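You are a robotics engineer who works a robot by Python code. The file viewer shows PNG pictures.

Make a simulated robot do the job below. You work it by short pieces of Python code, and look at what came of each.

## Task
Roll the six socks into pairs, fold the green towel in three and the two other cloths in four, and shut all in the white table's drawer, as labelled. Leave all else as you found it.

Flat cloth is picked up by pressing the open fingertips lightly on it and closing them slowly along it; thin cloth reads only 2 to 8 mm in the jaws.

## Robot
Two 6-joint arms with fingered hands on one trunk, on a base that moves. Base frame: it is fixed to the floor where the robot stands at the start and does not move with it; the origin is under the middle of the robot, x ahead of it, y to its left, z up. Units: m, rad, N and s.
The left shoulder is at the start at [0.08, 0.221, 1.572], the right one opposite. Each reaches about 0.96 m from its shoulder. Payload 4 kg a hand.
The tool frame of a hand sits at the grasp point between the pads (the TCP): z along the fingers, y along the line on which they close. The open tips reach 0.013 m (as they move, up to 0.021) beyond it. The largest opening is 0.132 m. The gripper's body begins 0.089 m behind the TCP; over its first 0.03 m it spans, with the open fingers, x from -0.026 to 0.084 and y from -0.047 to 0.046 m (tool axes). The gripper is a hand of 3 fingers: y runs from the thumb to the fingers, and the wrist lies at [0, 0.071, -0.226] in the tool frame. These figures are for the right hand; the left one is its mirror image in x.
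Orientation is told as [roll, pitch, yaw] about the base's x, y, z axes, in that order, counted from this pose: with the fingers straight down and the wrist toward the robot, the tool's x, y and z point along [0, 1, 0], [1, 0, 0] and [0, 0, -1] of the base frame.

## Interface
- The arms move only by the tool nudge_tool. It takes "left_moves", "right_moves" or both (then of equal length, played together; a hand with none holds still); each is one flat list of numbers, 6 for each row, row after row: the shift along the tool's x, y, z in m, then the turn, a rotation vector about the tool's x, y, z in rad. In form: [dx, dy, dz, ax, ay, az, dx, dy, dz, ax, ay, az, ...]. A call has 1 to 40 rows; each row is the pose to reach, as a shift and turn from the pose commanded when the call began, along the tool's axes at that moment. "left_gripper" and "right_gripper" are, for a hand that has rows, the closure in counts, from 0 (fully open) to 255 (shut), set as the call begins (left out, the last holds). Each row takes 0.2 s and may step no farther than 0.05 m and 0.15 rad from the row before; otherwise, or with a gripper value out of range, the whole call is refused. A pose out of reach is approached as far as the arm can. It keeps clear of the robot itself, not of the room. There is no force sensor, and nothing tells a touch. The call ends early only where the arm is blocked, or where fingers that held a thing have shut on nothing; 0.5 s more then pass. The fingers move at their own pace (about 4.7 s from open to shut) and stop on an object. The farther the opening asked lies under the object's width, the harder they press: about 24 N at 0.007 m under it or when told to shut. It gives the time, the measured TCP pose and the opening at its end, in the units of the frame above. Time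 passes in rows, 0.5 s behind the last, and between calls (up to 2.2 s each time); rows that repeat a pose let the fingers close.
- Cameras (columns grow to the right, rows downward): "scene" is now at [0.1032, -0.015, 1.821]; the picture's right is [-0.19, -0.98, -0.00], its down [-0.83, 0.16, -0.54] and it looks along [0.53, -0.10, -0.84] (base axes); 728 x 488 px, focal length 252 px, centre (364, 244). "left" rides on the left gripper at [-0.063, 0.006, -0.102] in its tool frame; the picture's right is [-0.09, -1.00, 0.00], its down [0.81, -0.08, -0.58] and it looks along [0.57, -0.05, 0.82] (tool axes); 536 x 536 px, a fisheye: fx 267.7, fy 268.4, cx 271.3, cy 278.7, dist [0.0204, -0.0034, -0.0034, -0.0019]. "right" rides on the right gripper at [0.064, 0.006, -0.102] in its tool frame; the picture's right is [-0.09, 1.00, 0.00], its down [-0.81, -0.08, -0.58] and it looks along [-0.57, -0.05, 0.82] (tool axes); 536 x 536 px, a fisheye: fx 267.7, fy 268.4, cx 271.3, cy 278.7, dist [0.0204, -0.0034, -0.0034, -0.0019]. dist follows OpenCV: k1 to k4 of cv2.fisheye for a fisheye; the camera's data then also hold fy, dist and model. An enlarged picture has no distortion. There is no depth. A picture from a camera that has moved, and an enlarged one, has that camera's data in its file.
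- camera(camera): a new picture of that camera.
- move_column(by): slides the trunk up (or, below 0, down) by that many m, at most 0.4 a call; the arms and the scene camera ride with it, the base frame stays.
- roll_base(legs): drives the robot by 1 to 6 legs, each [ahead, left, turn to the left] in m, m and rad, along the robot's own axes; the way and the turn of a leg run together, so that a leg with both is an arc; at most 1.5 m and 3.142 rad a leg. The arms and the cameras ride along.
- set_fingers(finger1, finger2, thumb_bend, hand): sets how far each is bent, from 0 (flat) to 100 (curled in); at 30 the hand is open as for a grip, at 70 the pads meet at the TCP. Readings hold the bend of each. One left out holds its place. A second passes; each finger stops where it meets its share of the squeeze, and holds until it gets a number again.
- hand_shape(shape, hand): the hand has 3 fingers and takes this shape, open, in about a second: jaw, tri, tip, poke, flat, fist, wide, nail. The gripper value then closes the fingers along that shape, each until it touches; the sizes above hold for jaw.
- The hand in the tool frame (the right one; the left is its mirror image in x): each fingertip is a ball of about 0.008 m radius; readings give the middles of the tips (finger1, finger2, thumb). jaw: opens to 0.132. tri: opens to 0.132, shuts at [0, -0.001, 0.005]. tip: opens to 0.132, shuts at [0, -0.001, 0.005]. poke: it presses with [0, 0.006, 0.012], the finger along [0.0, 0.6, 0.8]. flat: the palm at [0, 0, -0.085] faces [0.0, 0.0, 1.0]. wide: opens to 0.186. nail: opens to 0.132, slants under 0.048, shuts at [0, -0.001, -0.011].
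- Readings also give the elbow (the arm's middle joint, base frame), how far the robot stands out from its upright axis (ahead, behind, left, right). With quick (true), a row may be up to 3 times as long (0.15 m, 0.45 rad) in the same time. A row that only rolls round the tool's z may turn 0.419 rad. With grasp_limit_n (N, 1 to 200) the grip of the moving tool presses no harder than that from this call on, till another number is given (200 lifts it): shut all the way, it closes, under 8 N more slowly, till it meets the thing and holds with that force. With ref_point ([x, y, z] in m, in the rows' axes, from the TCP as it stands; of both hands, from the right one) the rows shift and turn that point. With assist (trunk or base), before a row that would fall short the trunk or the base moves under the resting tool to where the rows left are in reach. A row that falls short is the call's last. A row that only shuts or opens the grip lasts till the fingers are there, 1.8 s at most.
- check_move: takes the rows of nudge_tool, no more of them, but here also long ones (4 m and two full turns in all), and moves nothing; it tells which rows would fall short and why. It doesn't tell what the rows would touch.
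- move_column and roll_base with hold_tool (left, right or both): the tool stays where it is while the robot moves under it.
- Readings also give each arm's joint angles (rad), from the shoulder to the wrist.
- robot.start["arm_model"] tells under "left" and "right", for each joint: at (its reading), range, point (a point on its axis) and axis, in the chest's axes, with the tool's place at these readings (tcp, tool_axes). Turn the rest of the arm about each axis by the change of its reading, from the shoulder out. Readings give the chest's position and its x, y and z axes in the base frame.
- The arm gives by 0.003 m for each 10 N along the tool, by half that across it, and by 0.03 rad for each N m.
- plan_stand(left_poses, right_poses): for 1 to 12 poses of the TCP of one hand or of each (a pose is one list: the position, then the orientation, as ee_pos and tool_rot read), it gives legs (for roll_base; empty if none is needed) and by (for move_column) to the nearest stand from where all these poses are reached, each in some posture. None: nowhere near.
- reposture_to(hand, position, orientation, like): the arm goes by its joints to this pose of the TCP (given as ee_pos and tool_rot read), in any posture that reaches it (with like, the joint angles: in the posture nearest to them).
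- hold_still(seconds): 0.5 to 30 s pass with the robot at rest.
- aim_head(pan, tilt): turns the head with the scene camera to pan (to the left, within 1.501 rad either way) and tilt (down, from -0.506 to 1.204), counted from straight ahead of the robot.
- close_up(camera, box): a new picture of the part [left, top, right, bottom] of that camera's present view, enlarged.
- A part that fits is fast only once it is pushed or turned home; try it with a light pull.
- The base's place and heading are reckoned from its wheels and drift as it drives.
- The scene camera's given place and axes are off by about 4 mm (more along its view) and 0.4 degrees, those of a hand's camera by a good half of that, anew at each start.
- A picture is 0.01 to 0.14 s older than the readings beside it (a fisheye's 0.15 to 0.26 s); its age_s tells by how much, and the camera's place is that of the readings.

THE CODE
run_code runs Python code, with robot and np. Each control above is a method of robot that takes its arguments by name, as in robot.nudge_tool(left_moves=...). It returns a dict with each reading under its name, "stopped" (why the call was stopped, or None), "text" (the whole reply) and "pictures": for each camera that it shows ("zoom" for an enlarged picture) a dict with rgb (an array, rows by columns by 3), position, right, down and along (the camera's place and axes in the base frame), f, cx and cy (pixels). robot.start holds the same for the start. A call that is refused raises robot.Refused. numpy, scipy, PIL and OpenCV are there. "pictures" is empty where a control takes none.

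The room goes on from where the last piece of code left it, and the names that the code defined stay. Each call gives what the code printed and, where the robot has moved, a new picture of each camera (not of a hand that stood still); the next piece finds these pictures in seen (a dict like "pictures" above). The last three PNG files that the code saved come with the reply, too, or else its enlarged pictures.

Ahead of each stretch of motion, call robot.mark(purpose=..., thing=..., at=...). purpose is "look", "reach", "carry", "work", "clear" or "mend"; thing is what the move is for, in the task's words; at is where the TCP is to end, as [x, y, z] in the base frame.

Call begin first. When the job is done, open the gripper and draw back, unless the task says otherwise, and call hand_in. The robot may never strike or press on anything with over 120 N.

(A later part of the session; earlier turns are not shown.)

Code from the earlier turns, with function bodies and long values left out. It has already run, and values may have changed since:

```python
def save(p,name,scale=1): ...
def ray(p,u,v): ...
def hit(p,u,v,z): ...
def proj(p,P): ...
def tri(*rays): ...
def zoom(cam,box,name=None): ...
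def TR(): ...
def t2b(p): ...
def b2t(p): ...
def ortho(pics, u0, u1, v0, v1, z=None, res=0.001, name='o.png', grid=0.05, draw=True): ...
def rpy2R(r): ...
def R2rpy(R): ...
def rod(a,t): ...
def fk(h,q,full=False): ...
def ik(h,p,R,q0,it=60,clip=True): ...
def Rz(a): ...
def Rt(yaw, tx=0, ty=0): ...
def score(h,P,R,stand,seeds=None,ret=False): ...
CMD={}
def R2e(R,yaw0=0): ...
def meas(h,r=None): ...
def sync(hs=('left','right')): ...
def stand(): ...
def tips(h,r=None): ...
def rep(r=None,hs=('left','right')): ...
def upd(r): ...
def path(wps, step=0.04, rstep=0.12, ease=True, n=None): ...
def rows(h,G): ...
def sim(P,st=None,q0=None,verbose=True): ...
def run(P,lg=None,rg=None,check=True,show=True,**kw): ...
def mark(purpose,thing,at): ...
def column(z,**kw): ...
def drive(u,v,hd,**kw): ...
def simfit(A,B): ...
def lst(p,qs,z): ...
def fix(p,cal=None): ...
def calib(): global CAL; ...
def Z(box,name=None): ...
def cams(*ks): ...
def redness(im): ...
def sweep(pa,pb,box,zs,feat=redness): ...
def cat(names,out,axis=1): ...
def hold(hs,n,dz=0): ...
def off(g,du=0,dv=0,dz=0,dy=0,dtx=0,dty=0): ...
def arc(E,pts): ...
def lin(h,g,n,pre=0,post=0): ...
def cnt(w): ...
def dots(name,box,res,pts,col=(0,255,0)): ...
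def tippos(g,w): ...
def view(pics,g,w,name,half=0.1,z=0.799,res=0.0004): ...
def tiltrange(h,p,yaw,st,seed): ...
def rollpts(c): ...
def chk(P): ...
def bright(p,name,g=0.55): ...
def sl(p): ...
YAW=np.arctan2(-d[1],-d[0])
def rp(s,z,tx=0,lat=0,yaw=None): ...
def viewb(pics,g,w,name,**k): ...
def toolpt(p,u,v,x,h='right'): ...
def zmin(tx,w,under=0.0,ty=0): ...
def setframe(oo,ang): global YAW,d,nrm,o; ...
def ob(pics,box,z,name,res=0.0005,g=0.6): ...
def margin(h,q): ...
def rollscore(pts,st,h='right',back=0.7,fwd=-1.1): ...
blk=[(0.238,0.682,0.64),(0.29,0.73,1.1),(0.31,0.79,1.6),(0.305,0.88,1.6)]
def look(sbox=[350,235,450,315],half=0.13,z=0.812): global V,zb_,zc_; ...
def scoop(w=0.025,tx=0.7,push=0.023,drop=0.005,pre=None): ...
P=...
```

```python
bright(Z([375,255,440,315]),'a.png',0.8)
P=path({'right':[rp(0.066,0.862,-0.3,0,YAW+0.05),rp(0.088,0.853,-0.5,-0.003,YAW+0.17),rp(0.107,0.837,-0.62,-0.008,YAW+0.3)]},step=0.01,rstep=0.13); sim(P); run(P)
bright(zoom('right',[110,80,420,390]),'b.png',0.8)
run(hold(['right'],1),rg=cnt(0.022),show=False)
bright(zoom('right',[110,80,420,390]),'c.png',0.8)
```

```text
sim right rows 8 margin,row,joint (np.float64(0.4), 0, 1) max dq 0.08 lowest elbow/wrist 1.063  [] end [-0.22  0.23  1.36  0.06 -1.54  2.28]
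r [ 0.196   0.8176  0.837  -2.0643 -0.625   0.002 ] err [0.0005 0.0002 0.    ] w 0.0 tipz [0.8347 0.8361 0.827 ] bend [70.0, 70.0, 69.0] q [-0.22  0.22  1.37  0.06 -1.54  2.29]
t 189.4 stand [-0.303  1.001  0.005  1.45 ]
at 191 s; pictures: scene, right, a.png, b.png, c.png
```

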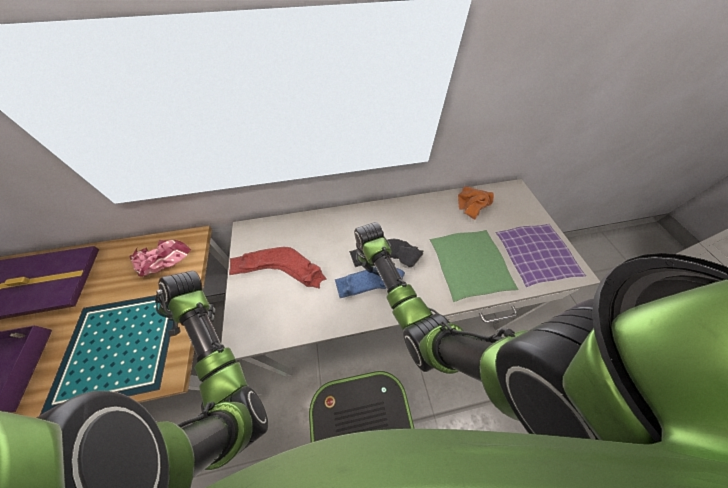

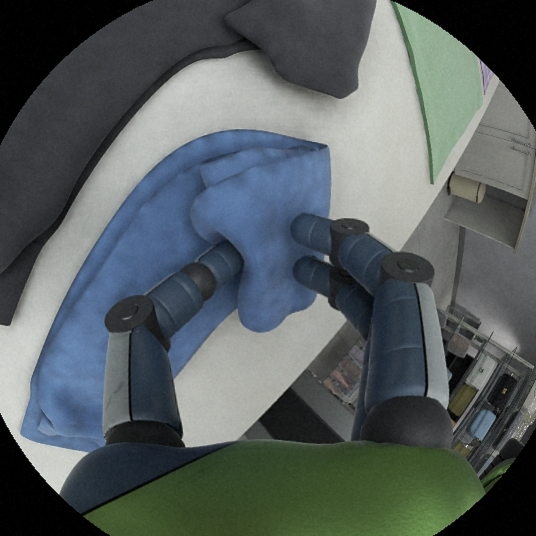

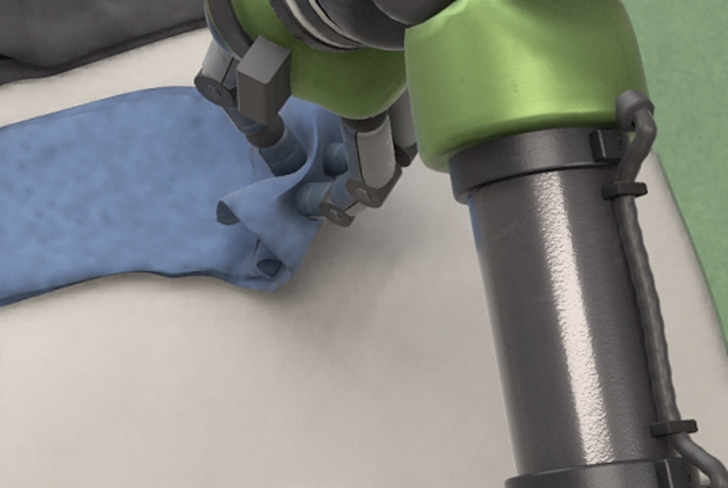

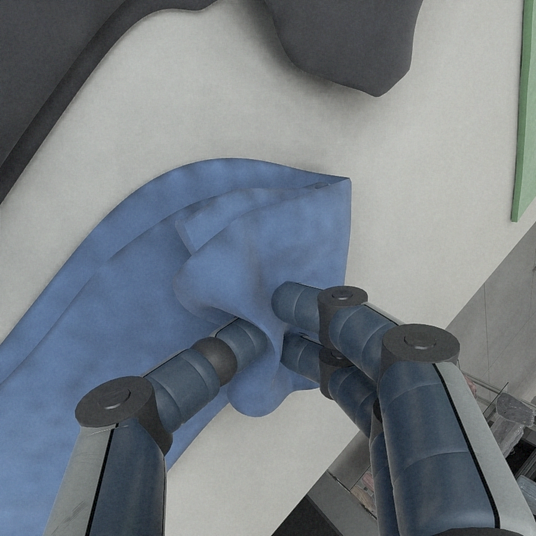

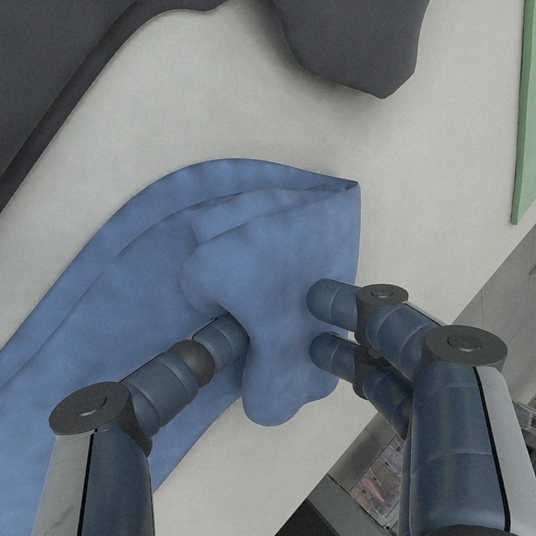

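```python
g=CMD['right'].copy(); setframe(g[:2],g[3]+np.pi)
run(path({'right':[rp(0.008,0.835,-0.5),rp(0.016,0.834,-0.35),rp(0.018,0.85,-0.25),rp(0.005,0.875,-0.05),rp(-0.03,0.875,0.1)]},step=0.008,rstep=0.1),rg=cnt(0.045))
look([335,245,450,335],z=0.812)
```

```text
r [ 0.1812  0.7909  0.8743 -2.0583  0.098   0.003 ] err [-0.0001 -0.0001 -0.0007] w 0.0431 tipz [0.8655 0.8655 0.8733] bend [56.0, 57.0, 57.0] q [ 0.2  -0.05  1.78  0.76 -1.48  1.89]
t 194.1 stand [-0.303  1.001  0.005  1.45 ]
at 194 s; pictures: scene, right, b.png, c.png
```

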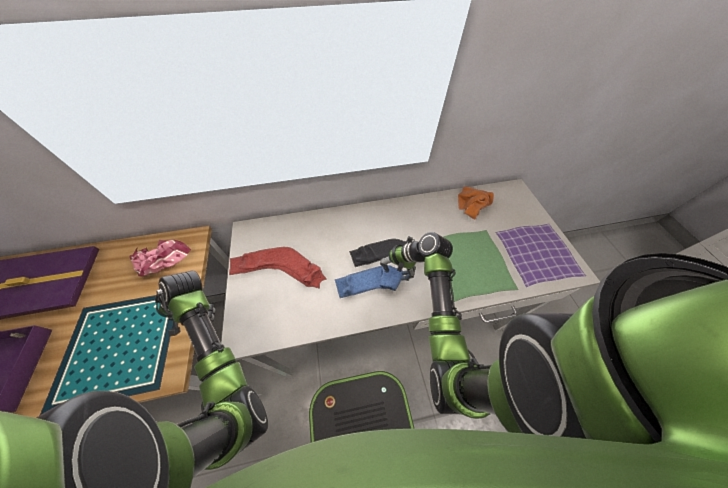

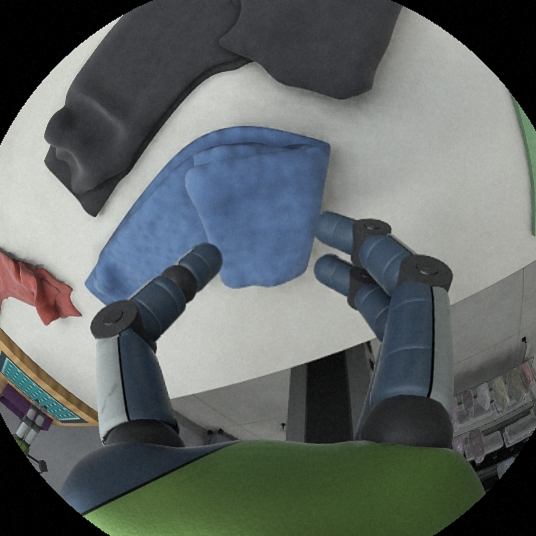

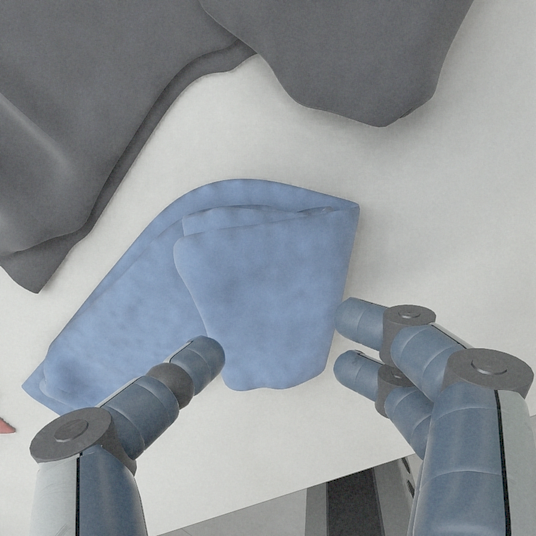

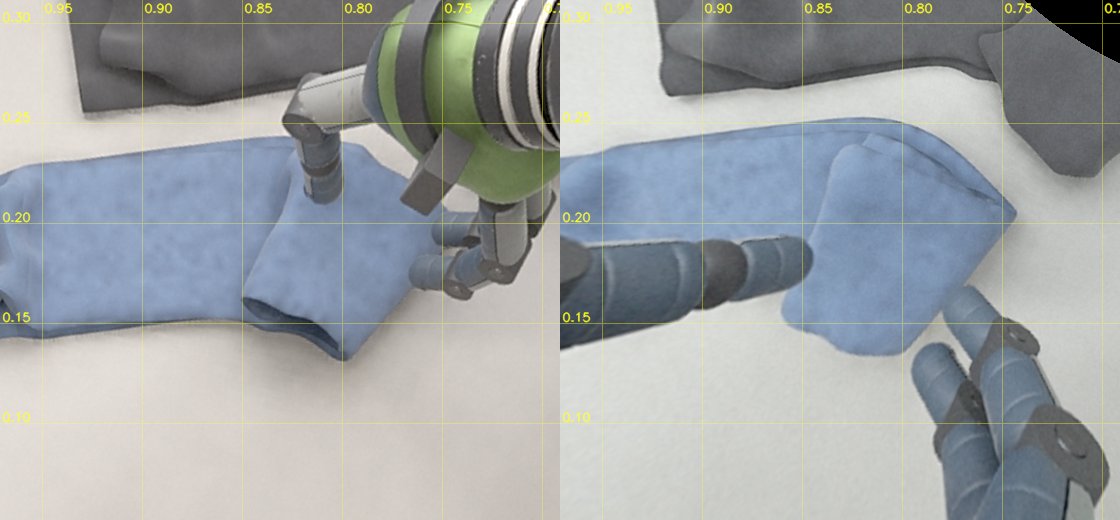

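```python
def G(u,v,z,ang,tx): return np.array([u,v,z,ang-np.pi,tx,0])
def flip(piv,a0,a1,rho,zend,lean=-0.62,zp=0.812):
    piv=np.array(piv); D=lambda a:np.array([np.cos(a),np.sin(a)]); W=[]
    for th,tx in((0.8,0.35),(1.57,-0.1),(2.2,-0.45)):
        a=a0+(a1-a0)*th/2.6; p=piv-rho*np.cos(th)*D(a0 if th<1.57 else a1); W.append(G(*p,max(zp+0.005+rho*np.sin(th),zend+0.008),a,tx))
    p=piv+(rho*0.93)*D(a1); W.append(G(*p,zend,a1,lean))
    P=path({'right':W},step=0.012,rstep=0.13); ok,_=sim(P)
    if not(ok and chk(P)): raise RuntimeError('no')
    run(P)
def release(w=0.045,back=-0.04):
    g=CMD['right'].copy(); setframe(g[:2],g[3]+np.pi); z=g[2]
    run(hold(['right'],1),rg=cnt(0.022),show=False)
    run(path({'right':[rp(0.008,z-0.002,-0.5),rp(0.016,z-0.003,-0.35),rp(0.018,z+0.013,-0.25),rp(0.005,z+0.038,-0.05),rp(back,z+0.04,0.15)]},step=0.009,rstep=0.1),rg=cnt(w))
setframe((0.170,0.772),0.95)
mark('work','blue socks',[0.196,0.892,0.84])
scoop(w=0.034,tx=0.65,push=0.026,drop=0.008)
bright(zoom('right',[130,110,420,380]),'a.png',0.8)
flip((0.198,0.838),0.95,1.6,0.056,0.841)
bright(zoom('right',[110,80,420,390]),'b.png',0.8)
```

```text
sim right rows 12 margin,row,joint (np.float64(0.29), 4, 1) max dq 0.11 lowest elbow/wrist 0.966  [] end [ 0.47 -0.1   1.46  1.38 -1.37  1.4 ]
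r [ 0.1848  0.7922  0.8208 -2.1883  0.646  -0.002 ] err [-0.0003 -0.001  -0.0001] w 0.0 tipz [0.8097 0.8095 0.8236] bend [69.0, 68.0, 69.0] q [ 0.46 -0.09  1.44  1.38 -1.37  1.38]
t 198.6 stand [-0.303  1.001  0.005  1.45 ]
 sim right rows 14 margin,row,joint (np.float64(0.34), 1, 1) max dq 0.12 lowest elbow/wrist 0.972  [] end [-0.41  0.2   1.41  0.07 -1.58  1.96]
r [ 0.1967  0.8905  0.8411 -1.5423 -0.625   0.002 ] err [0.0002 0.0004 0.0001] w 0.0 tipz [0.8397 0.8404 0.8335] bend [70.0, 71.0, 68.0] q [-0.42  0.19  1.42  0.07 -1.58  1.96]
t 202.7 stand [-0.303  1.001  0.005  1.45 ]
at 203 s; pictures: scene, right, a.png, b.png
```

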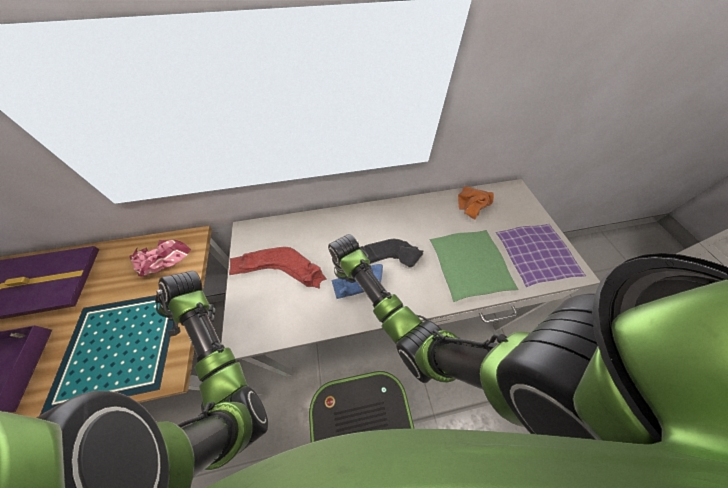

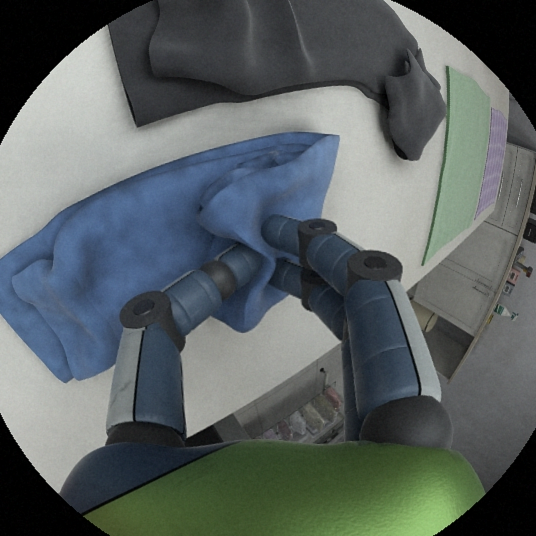

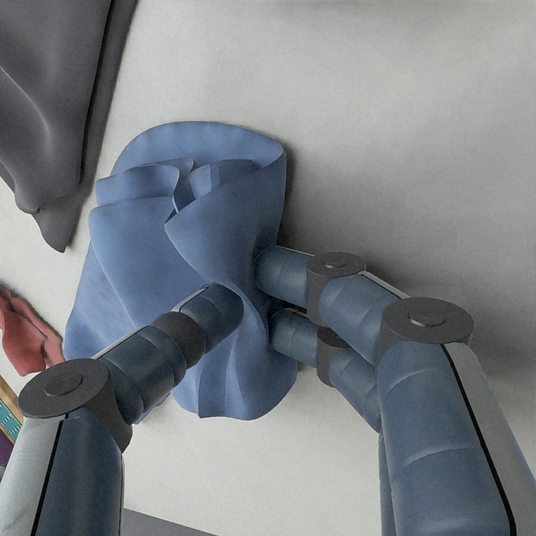

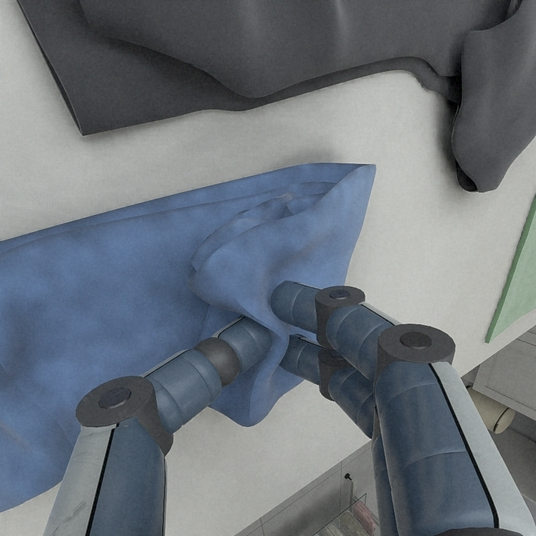

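```python
release()
look([320,245,440,335],z=0.815)
```

```text
r [ 0.1977  0.8502  0.8803 -1.5423  0.148  -0.003 ] err [ 0.      0.0001 -0.0007] w 0.0446 tipz [0.8706 0.8708 0.8801] bend [56.0, 56.0, 56.0] q [ 0.08  0.11  1.61  0.86 -1.75  1.61]
t 206.9 stand [-0.303  1.001  0.005  1.45 ]
at 207 s; pictures: scene, right, b.png, c.png
```

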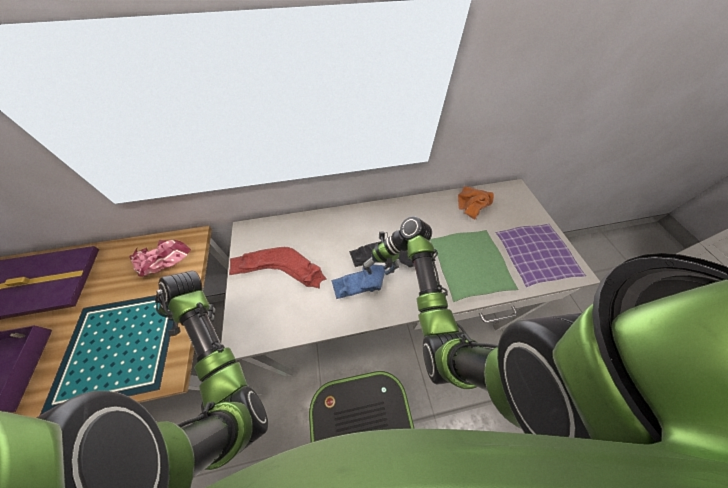

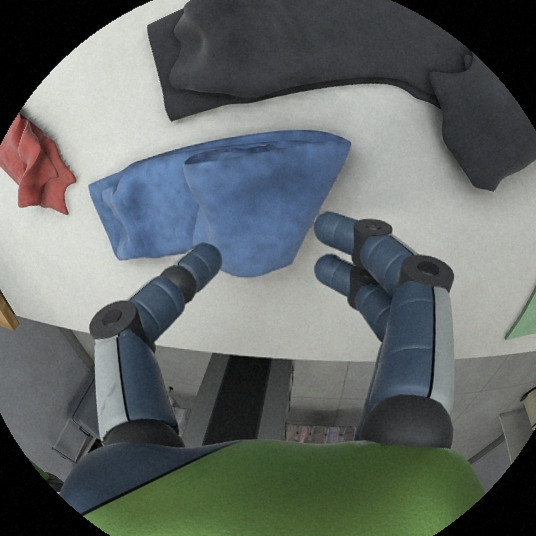

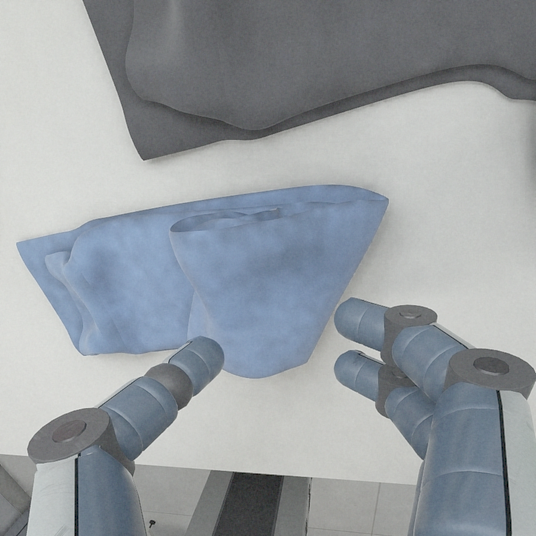

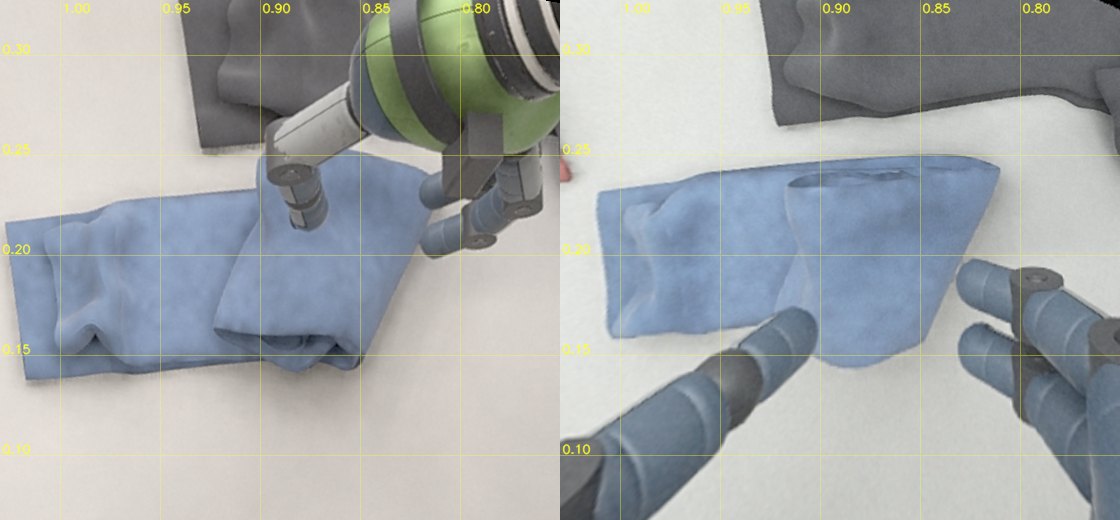

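```python
setframe((0.192,0.834),1.28)
mark('work','blue socks',[0.192,0.968,0.845])
scoop(w=0.038,tx=0.65,push=0.028,drop=0.009)
bright(zoom('right',[130,110,420,380]),'a.png',0.8)
flip((0.197,0.91),1.28,1.75,0.056,0.845)
release()
look([310,245,430,335],z=0.818)
```

```text
sim right rows 12 margin,row,joint (np.float64(0.27), 0, 4) max dq 0.09 lowest elbow/wrist 0.968  [] end [ 0.29  0.05  1.31  1.36 -1.52  1.36]
r [ 0.1999  0.8606  0.8214 -1.8613  0.649  -0.003 ] err [-0.0001 -0.0002  0.0003] w 0.0042 tipz [0.8108 0.8114 0.827 ] bend [68.0, 69.0, 66.0] q [ 0.28  0.05  1.28  1.36 -1.51  1.34]
t 211.4 stand [-0.303  1.001  0.005  1.45 ]
 sim right rows 14 margin,row,joint (np.float64(0.39), 9, 4) max dq 0.12 lowest elbow/wrist 0.971  [] end [-0.57  0.24  1.36  0.07 -1.57  1.96]
r [ 0.1873  0.9617  0.8452 -1.3883 -0.62   -0.003 ] err [-0.0004  0.0005  0.0002] w 0.0036 tipz [0.8433 0.8429 0.8347] bend [71.0, 70.0, 65.0] q [-0.57  0.24  1.37  0.07 -1.58  1.96]
t 215.3 stand [-0.303  1.001  0.005  1.45 ]
r [ 0.1948  0.9218  0.884  -1.3883  0.152  -0.003 ] err [-0.0001 -0.0001 -0.001 ] w 0.0446 tipz [0.8735 0.874  0.8844] bend [56.0, 57.0, 56.0] q [-0.09  0.14  1.57  0.86 -1.74  1.62]
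t 220.2 stand [-0.303  1.001  0.005  1.45 ]
at 220 s; pictures: scene, right, a.png, b.png, c.png
```

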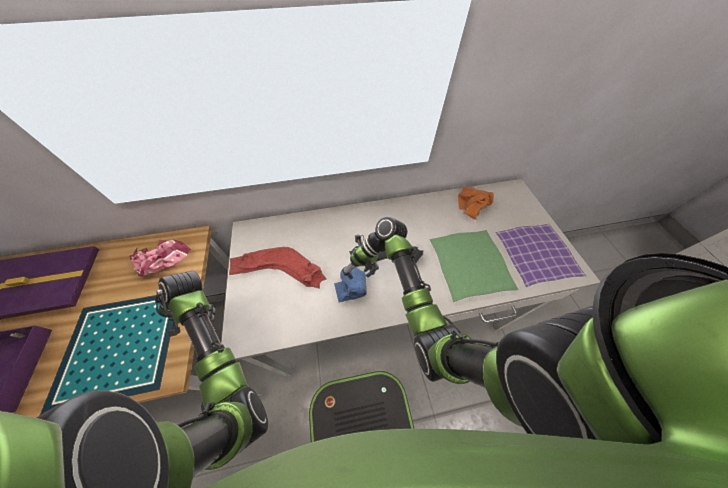

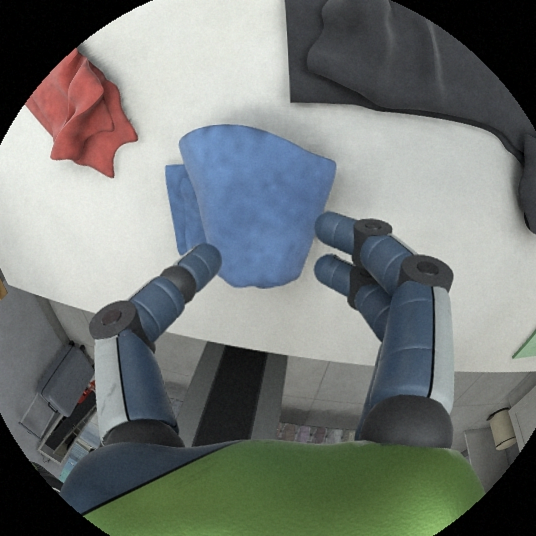

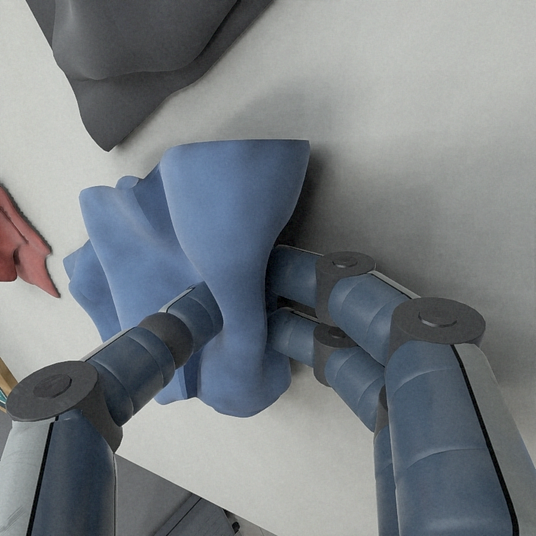

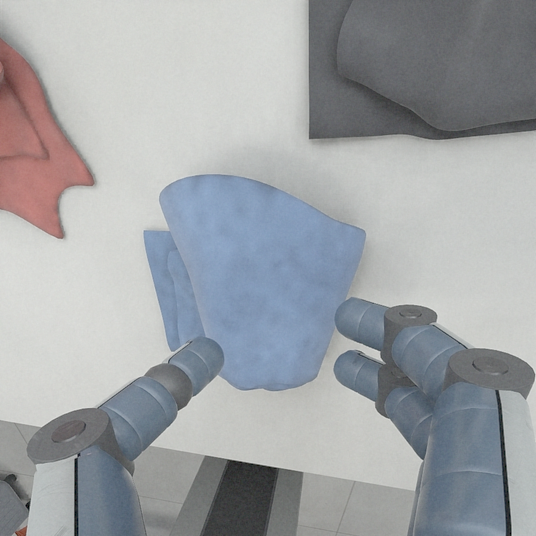

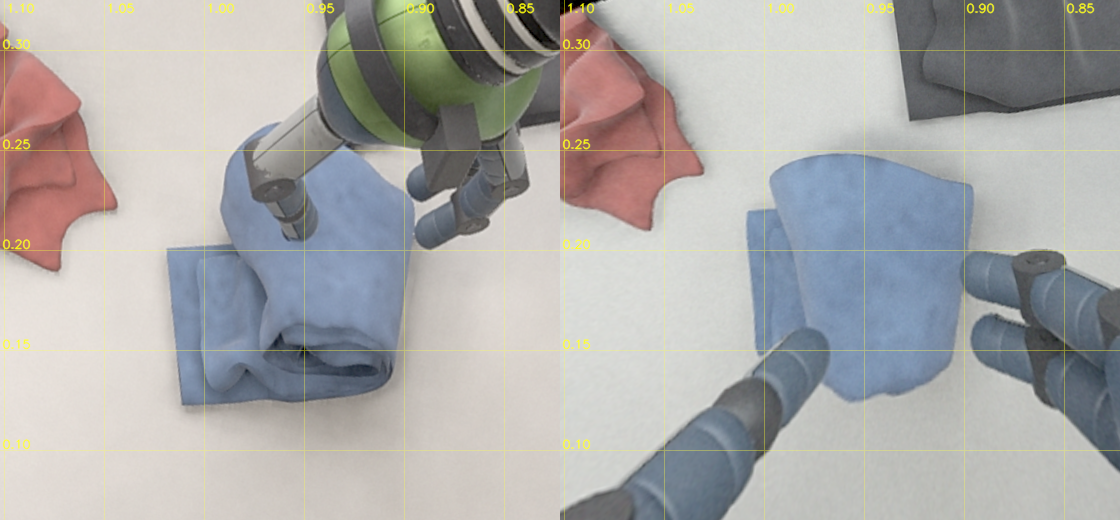

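```python
setframe((0.19,0.902),1.5)
mark('work','blue socks',[0.115,0.845,0.848])
scoop(w=0.042,tx=0.65,push=0.03,drop=0.01)
bright(zoom('right',[130,110,420,380]),'a.png',0.8)
P=path({'right':[G(0.188,0.93,0.85,1.5,0.35),G(0.165,0.89,0.868,1.48,0.15),G(0.122,0.80,0.872,1.45,0.0),G(0.115,0.795,0.872,1.45,-0.15),G(0.117,0.825,0.862,1.48,-0.45),G(0.118,0.843,0.848,1.5,-0.62)]},step=0.016,rstep=0.13); ok,_=sim(P)
if ok and chk(P):
    run(P); bright(zoom('right',[110,80,420,390]),'a.png',0.8)
    release(back=-0.01)
    look([330,245,450,335],z=0.82)
```

```text
sim right rows 12 margin,row,joint (np.float64(0.28), 0, 4) max dq 0.10 lowest elbow/wrist 0.969  [] end [ 0.11  0.11  1.24  1.35 -1.56  1.34]
r [ 0.1917  0.9313  0.8214 -1.6393  0.646  -0.002 ] err [-0.0005 -0.0006  0.0001] w 0.0141 tipz [0.8078 0.8077 0.8285] bend [66.0, 66.0, 65.0] q [ 0.1   0.11  1.21  1.34 -1.54  1.32]
t 224.6 stand [-0.303  1.001  0.005  1.45 ]
 sim right rows 18 margin,row,joint (np.float64(0.28), 11, 4) max dq 0.14 lowest elbow/wrist 0.981  [] end [-0.37 -0.03  1.7   0.07 -1.64  2.02]
r [ 0.1185  0.8428  0.8484 -1.6363 -0.623  -0.    ] err [ 0.0005 -0.0002  0.0004] w 0.0068 tipz [0.8467 0.8471 0.8366] bend [71.0, 70.0, 63.0] q [-0.38 -0.03  1.71  0.07 -1.64  2.02]
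t 229.6 stand [-0.303  1.001  0.005  1.45 ]
r [ 0.1173  0.8325  0.8876 -1.6413  0.154   0.    ] err [-0.     -0.0005 -0.0004] w 0.0454 tipz [0.8783 0.8774 0.889 ] bend [57.0, 56.0, 56.0] q [ 0.16 -0.13  1.88  0.87 -1.76  1.66]
t 233.7 stand [-0.303  1.001  0.005  1.45 ]
at 234 s; pictures: scene, right, a.png, b.png, c.png
```

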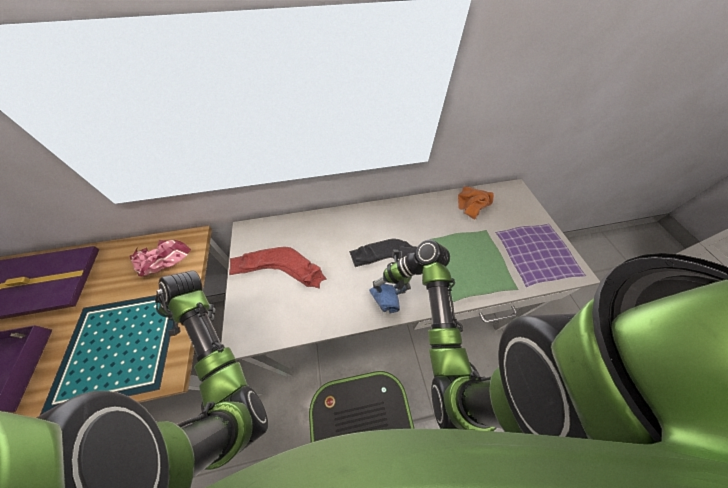

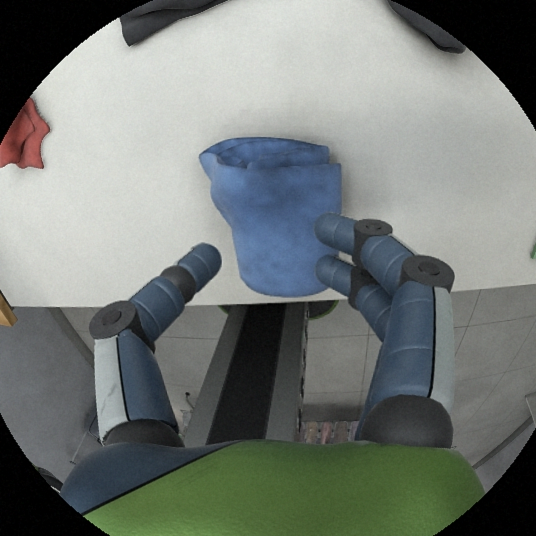

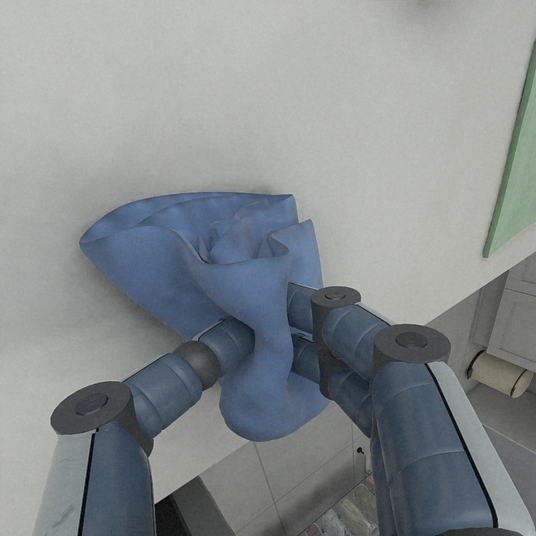

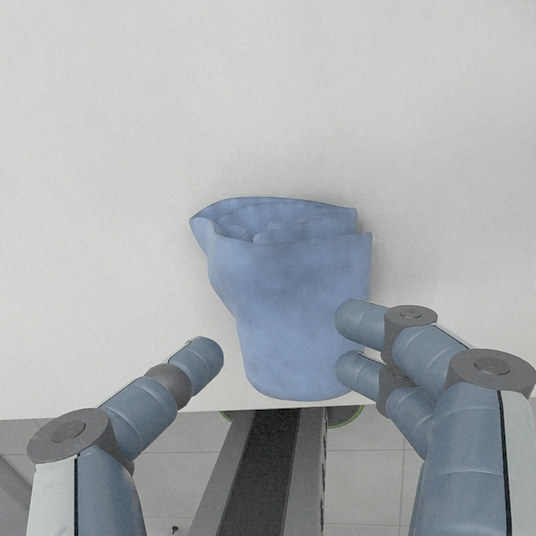

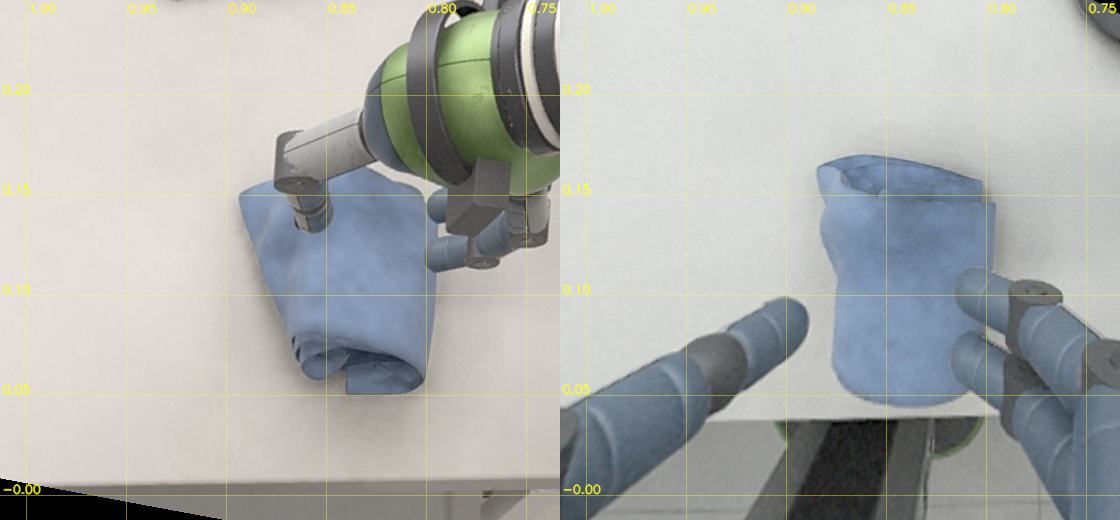

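```python
s=stand()
for st in[s,(s[0],s[1],0,1.40),(-0.25,1.0,0,1.45),(-0.22,1.05,0,1.45)]: print(st,rollscore(blk,st,back=0.65,fwd=-0.65))
setframe((0.247,0.682),0.70)
mark('reach','black socks',rp(0.015,0.86))
P=path({'right':[G(0.17,0.75,0.89,1.1,0.1),rp(0.012,0.862,0.03)]},step=0.03); ok,_=sim(P)
if ok and chk(P):
    run(P,rg=cnt(0.046)); look([340,215,460,305],z=0.812)
```

```text
[-0.3034  1.0005  0.0047  1.4505] -0.1724739680052768
(np.float64(-0.3034398265598404), np.float64(1.0005236749620383), 0, 1.4) -0.061634121817068205
(-0.25, 1.0, 0, 1.45) 0.1804434565804549
(-0.22, 1.05, 0, 1.45) 0.0775625995654381
 sim right rows 9 margin,row,joint (np.float64(0.27), 0, 4) max dq 0.09 lowest elbow/wrist 1.074  [] end [ 0.33  0.16  1.51  0.63 -1.3   2.06]
r [ 0.2566  0.6894  0.8616 -2.4373  0.028   0.    ] err [ 0.0004 -0.0004 -0.0004] w 0.046 tipz [0.8549 0.8551 0.8589] bend [56.0, 56.0, 56.0] q [ 0.33  0.16  1.52  0.63 -1.31  2.06]
t 236.1 stand [-0.303  1.001  0.005  1.45 ]
at 236 s; pictures: scene, right, b.png, c.png
```

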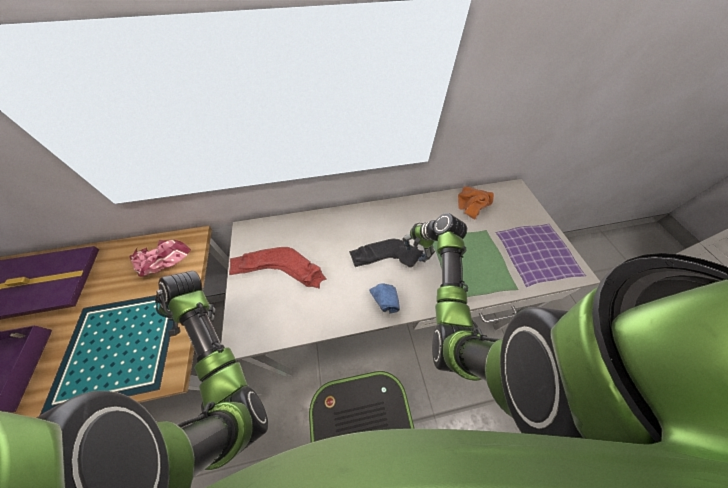

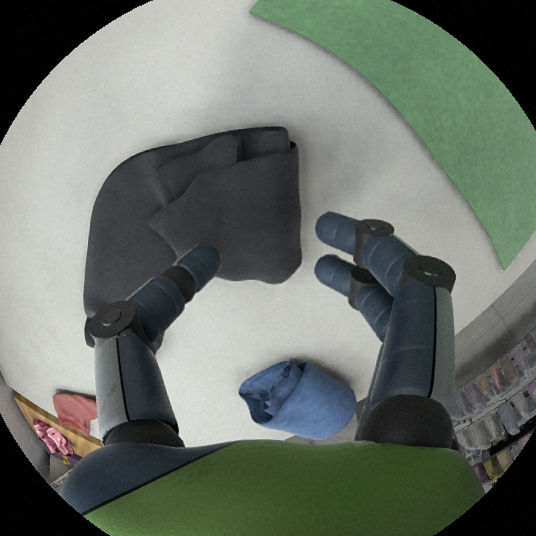

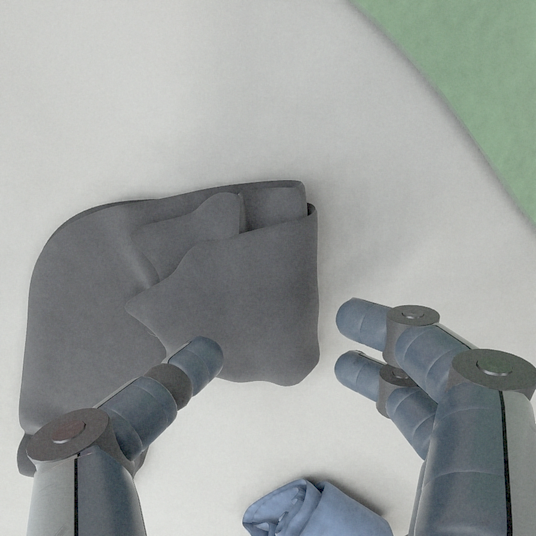

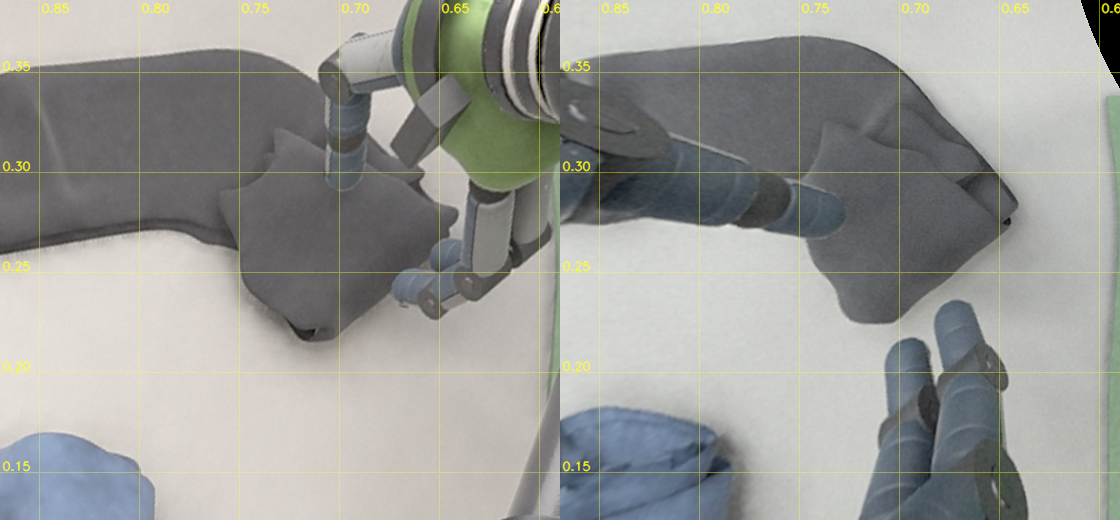

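```python
drive(-0.248,1.0,stand()[2],hold_tool='right'); cams('right'); sync()
setframe((0.25,0.680),0.72)
mark('work','black socks',rp(0.105,0.837))
run(path({'right':[rp(0.015,0.8235,0.0)]},step=0.012),rg=cnt(0.042),show=False)
bright(zoom('right',[130,110,420,380]),'a.png')
run(hold(['right'],1),rg=255)
bright(zoom('right',[130,110,420,380]),'b.png')
run(path({'right':[rp(0.03,0.857,0.0),rp(0.055,0.882,-0.15)]},step=0.012))
bright(zoom('right',[110,80,420,390]),'c.png')
```

```text
r [ 0.2617  0.6899  0.8236 -2.4263  0.      0.004 ] err [ 0.0004 -0.      0.0001] w 0.0 tipz [0.8187 0.8181 0.8195] bend [71.0, 71.0, 68.0] q [ 0.35  0.04  1.57  0.63 -1.27  1.99]
t 242.3 stand [-0.246  1.     0.011  1.45 ]
r [ 0.2922  0.7168  0.8819 -2.4253 -0.154   0.    ] err [ 0.0009  0.0005 -0.0001] w 0.0004 tipz [0.8777 0.8774 0.8761] bend [71.0, 71.0, 68.0] q [ 0.2   0.15  1.62  0.43 -1.43  2.24]
t 244.4 stand [-0.246  1.     0.011  1.45 ]
at 245 s; pictures: scene, right, left, a.png, b.png, c.png
```

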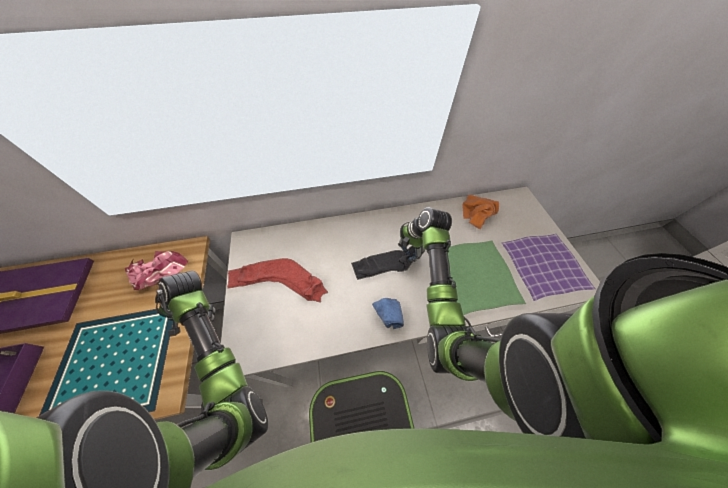

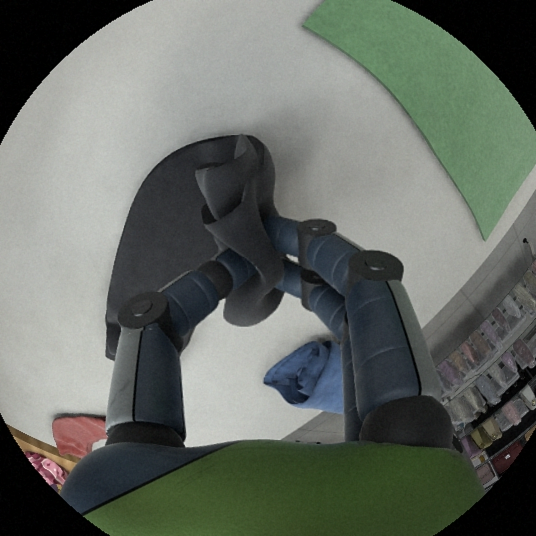

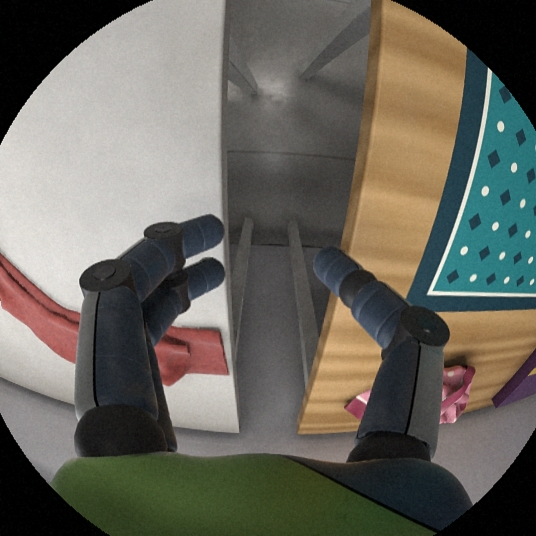

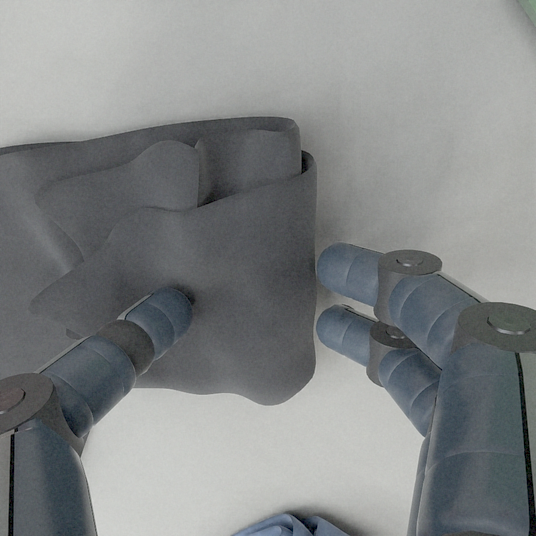

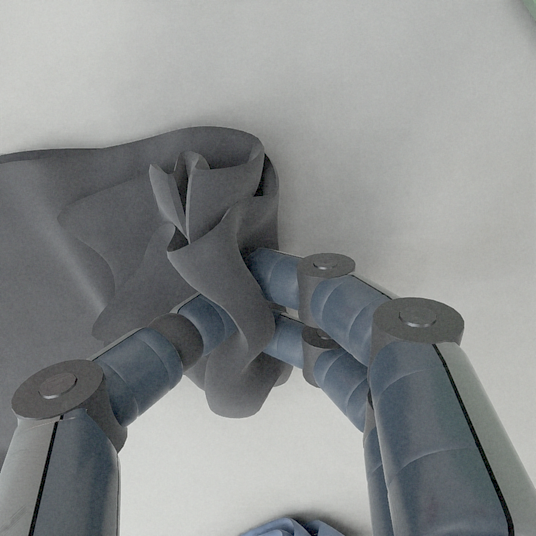

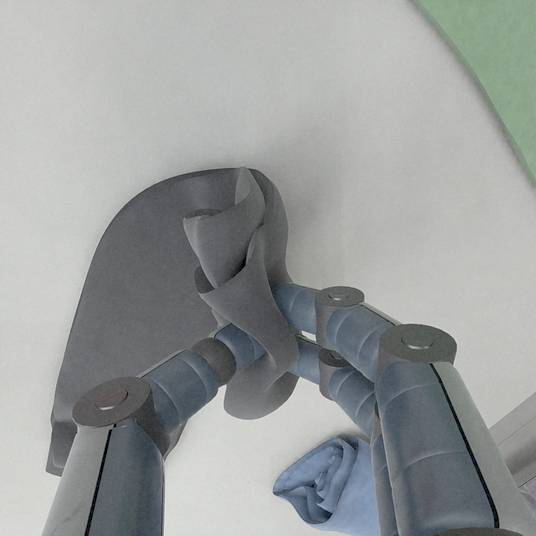

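```python
P=path({'right':[rp(0.066,0.864,-0.3,-0.002,YAW+0.08),rp(0.087,0.854,-0.5,-0.008,YAW+0.25),rp(0.105,0.838,-0.62,-0.017,YAW+0.42)]},step=0.01,rstep=0.13); sim(P); run(P)
bright(zoom('right',[110,80,420,390]),'a.png')
release(back=-0.035)
look([330,215,450,305],z=0.812)
```

```text
sim right rows 9 margin,row,joint (np.float64(0.51), 5, 4) max dq 0.07 lowest elbow/wrist 1.064  [] end [-0.09  0.39  1.13  0.07 -1.48  2.09]
r [ 0.3184  0.762   0.8373 -2.0043 -0.625  -0.    ] err [ 0.0007 -0.     -0.0007] w 0.0006 tipz [0.8358 0.8365 0.8287] bend [71.0, 71.0, 68.0] q [-0.09  0.38  1.14  0.06 -1.48  2.1 ]
t 246.7 stand [-0.246  1.     0.011  1.45 ]
r [ 0.304   0.7307  0.8775 -2.0023  0.145   0.002 ] err [ 0.0009  0.0005 -0.0005] w 0.0448 tipz [0.8678 0.8677 0.8782] bend [57.0, 57.0, 56.0] q [ 0.32  0.18  1.52  0.84 -1.57  1.73]
t 251.1 stand [-0.246  1.     0.011  1.45 ]
at 251 s; pictures: scene, right, a.png, b.png, c.png
```

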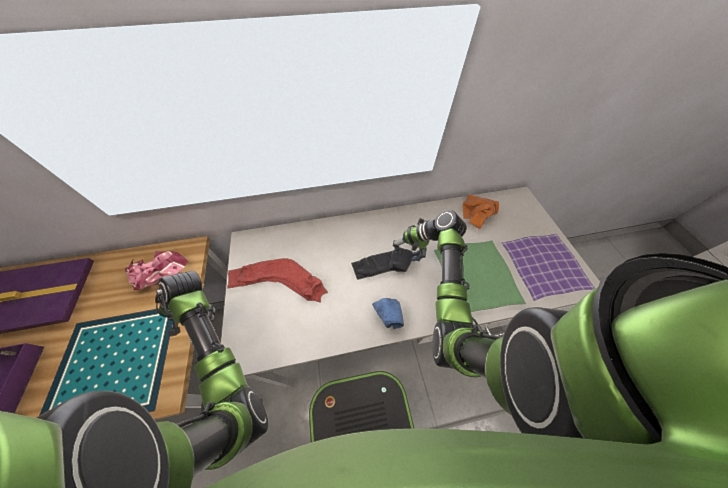

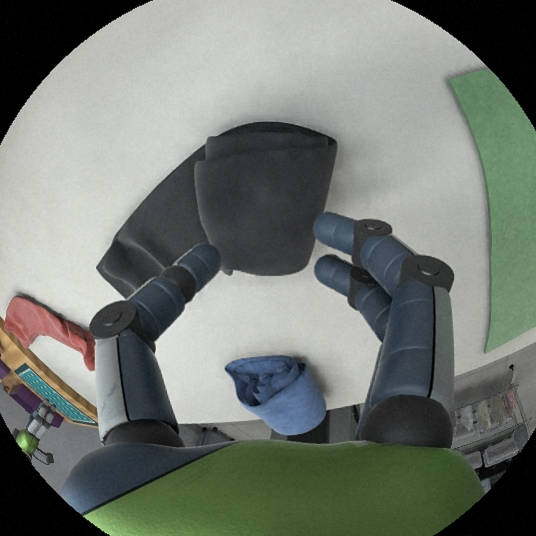

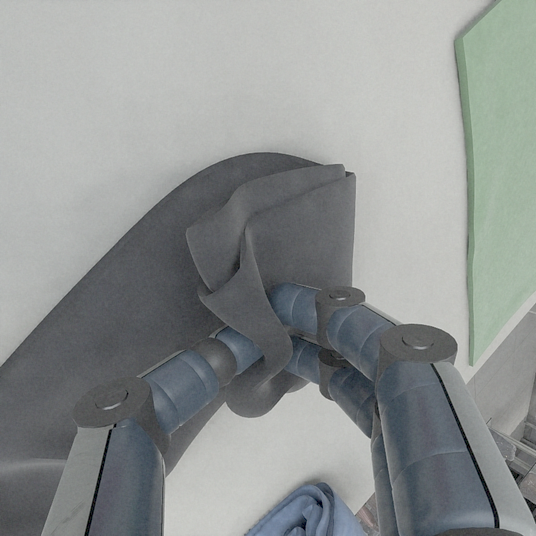

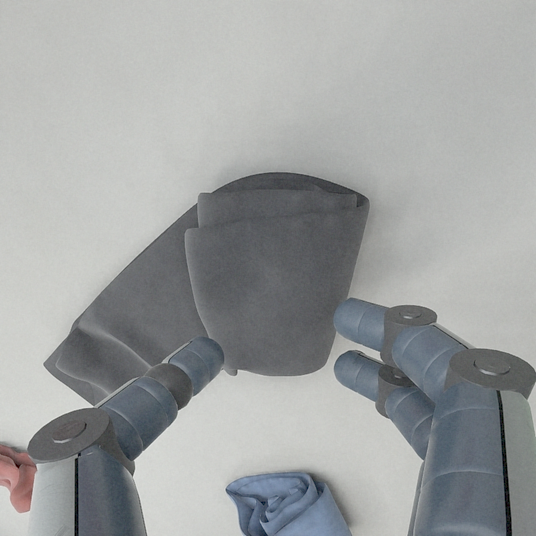

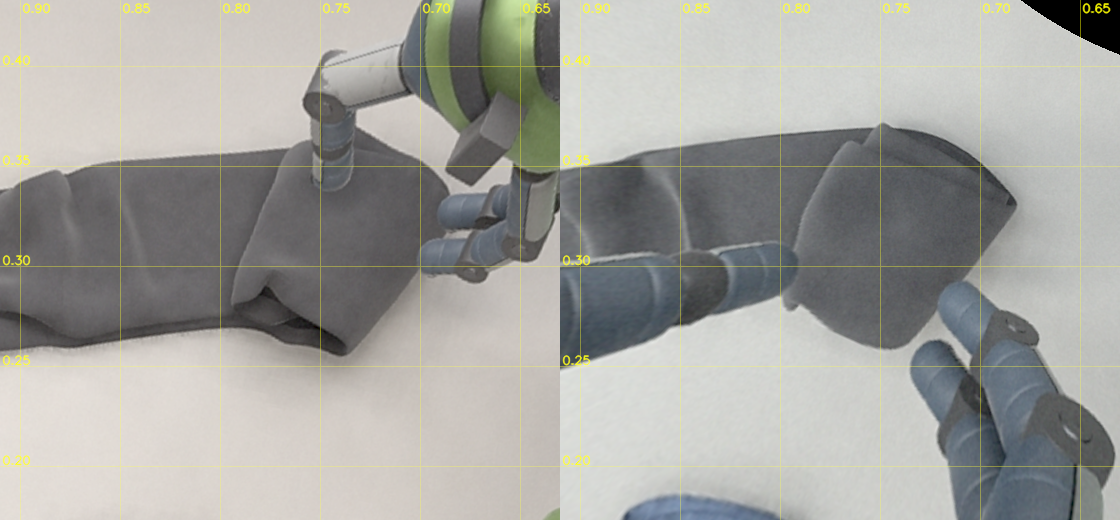

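```python
setframe((0.295,0.711),0.99)
mark('work','black socks',[0.311,0.83,0.841])
scoop(w=0.034,tx=0.65,push=0.026,drop=0.008)
bright(zoom('right',[130,110,420,380]),'a.png')
flip((0.316,0.777),0.99,1.72,0.055,0.841)
release()
look([330,215,450,305],z=0.815)
```

```text
sim right rows 12 margin,row,joint (np.float64(0.44), 0, 4) max dq 0.10 lowest elbow/wrist 0.967  [] end [ 0.52  0.17  1.14  1.37 -1.46  1.34]
r [ 0.31    0.7325  0.821  -2.1543  0.648  -0.003 ] err [ 0.0008 -0.0002  0.0001] w 0.0013 tipz [0.8097 0.8092 0.8253] bend [68.0, 68.0, 68.0] q [ 0.52  0.18  1.12  1.37 -1.44  1.32]
t 255.5 stand [-0.246  1.     0.011  1.45 ]
 sim right rows 14 margin,row,joint (np.float64(0.35), 8, 4) max dq 0.12 lowest elbow/wrist 0.971  [] end [-0.25  0.27  1.31  0.08 -1.57  1.68]
r [ 0.309   0.8281  0.8408 -1.4253 -0.623   0.    ] err [ 0.0006  0.0006 -0.0002] w 0.0009 tipz [0.8394 0.8383 0.8313] bend [70.0, 70.0, 67.0] q [-0.26  0.26  1.32  0.08 -1.58  1.68]
t 259.6 stand [-0.246  1.     0.011  1.45 ]
r [ 0.3156  0.7882  0.8806 -1.4213  0.148   0.    ] err [ 0.0013  0.0002 -0.0004] w 0.0443 tipz [0.871  0.8714 0.8823] bend [56.0, 56.0, 57.0] q [ 0.19  0.33  1.31  0.83 -1.87  1.4 ]
t 264.4 stand [-0.246  1.     0.011  1.45 ]
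at 264 s; pictures: scene, right, a.png, b.png, c.png
```

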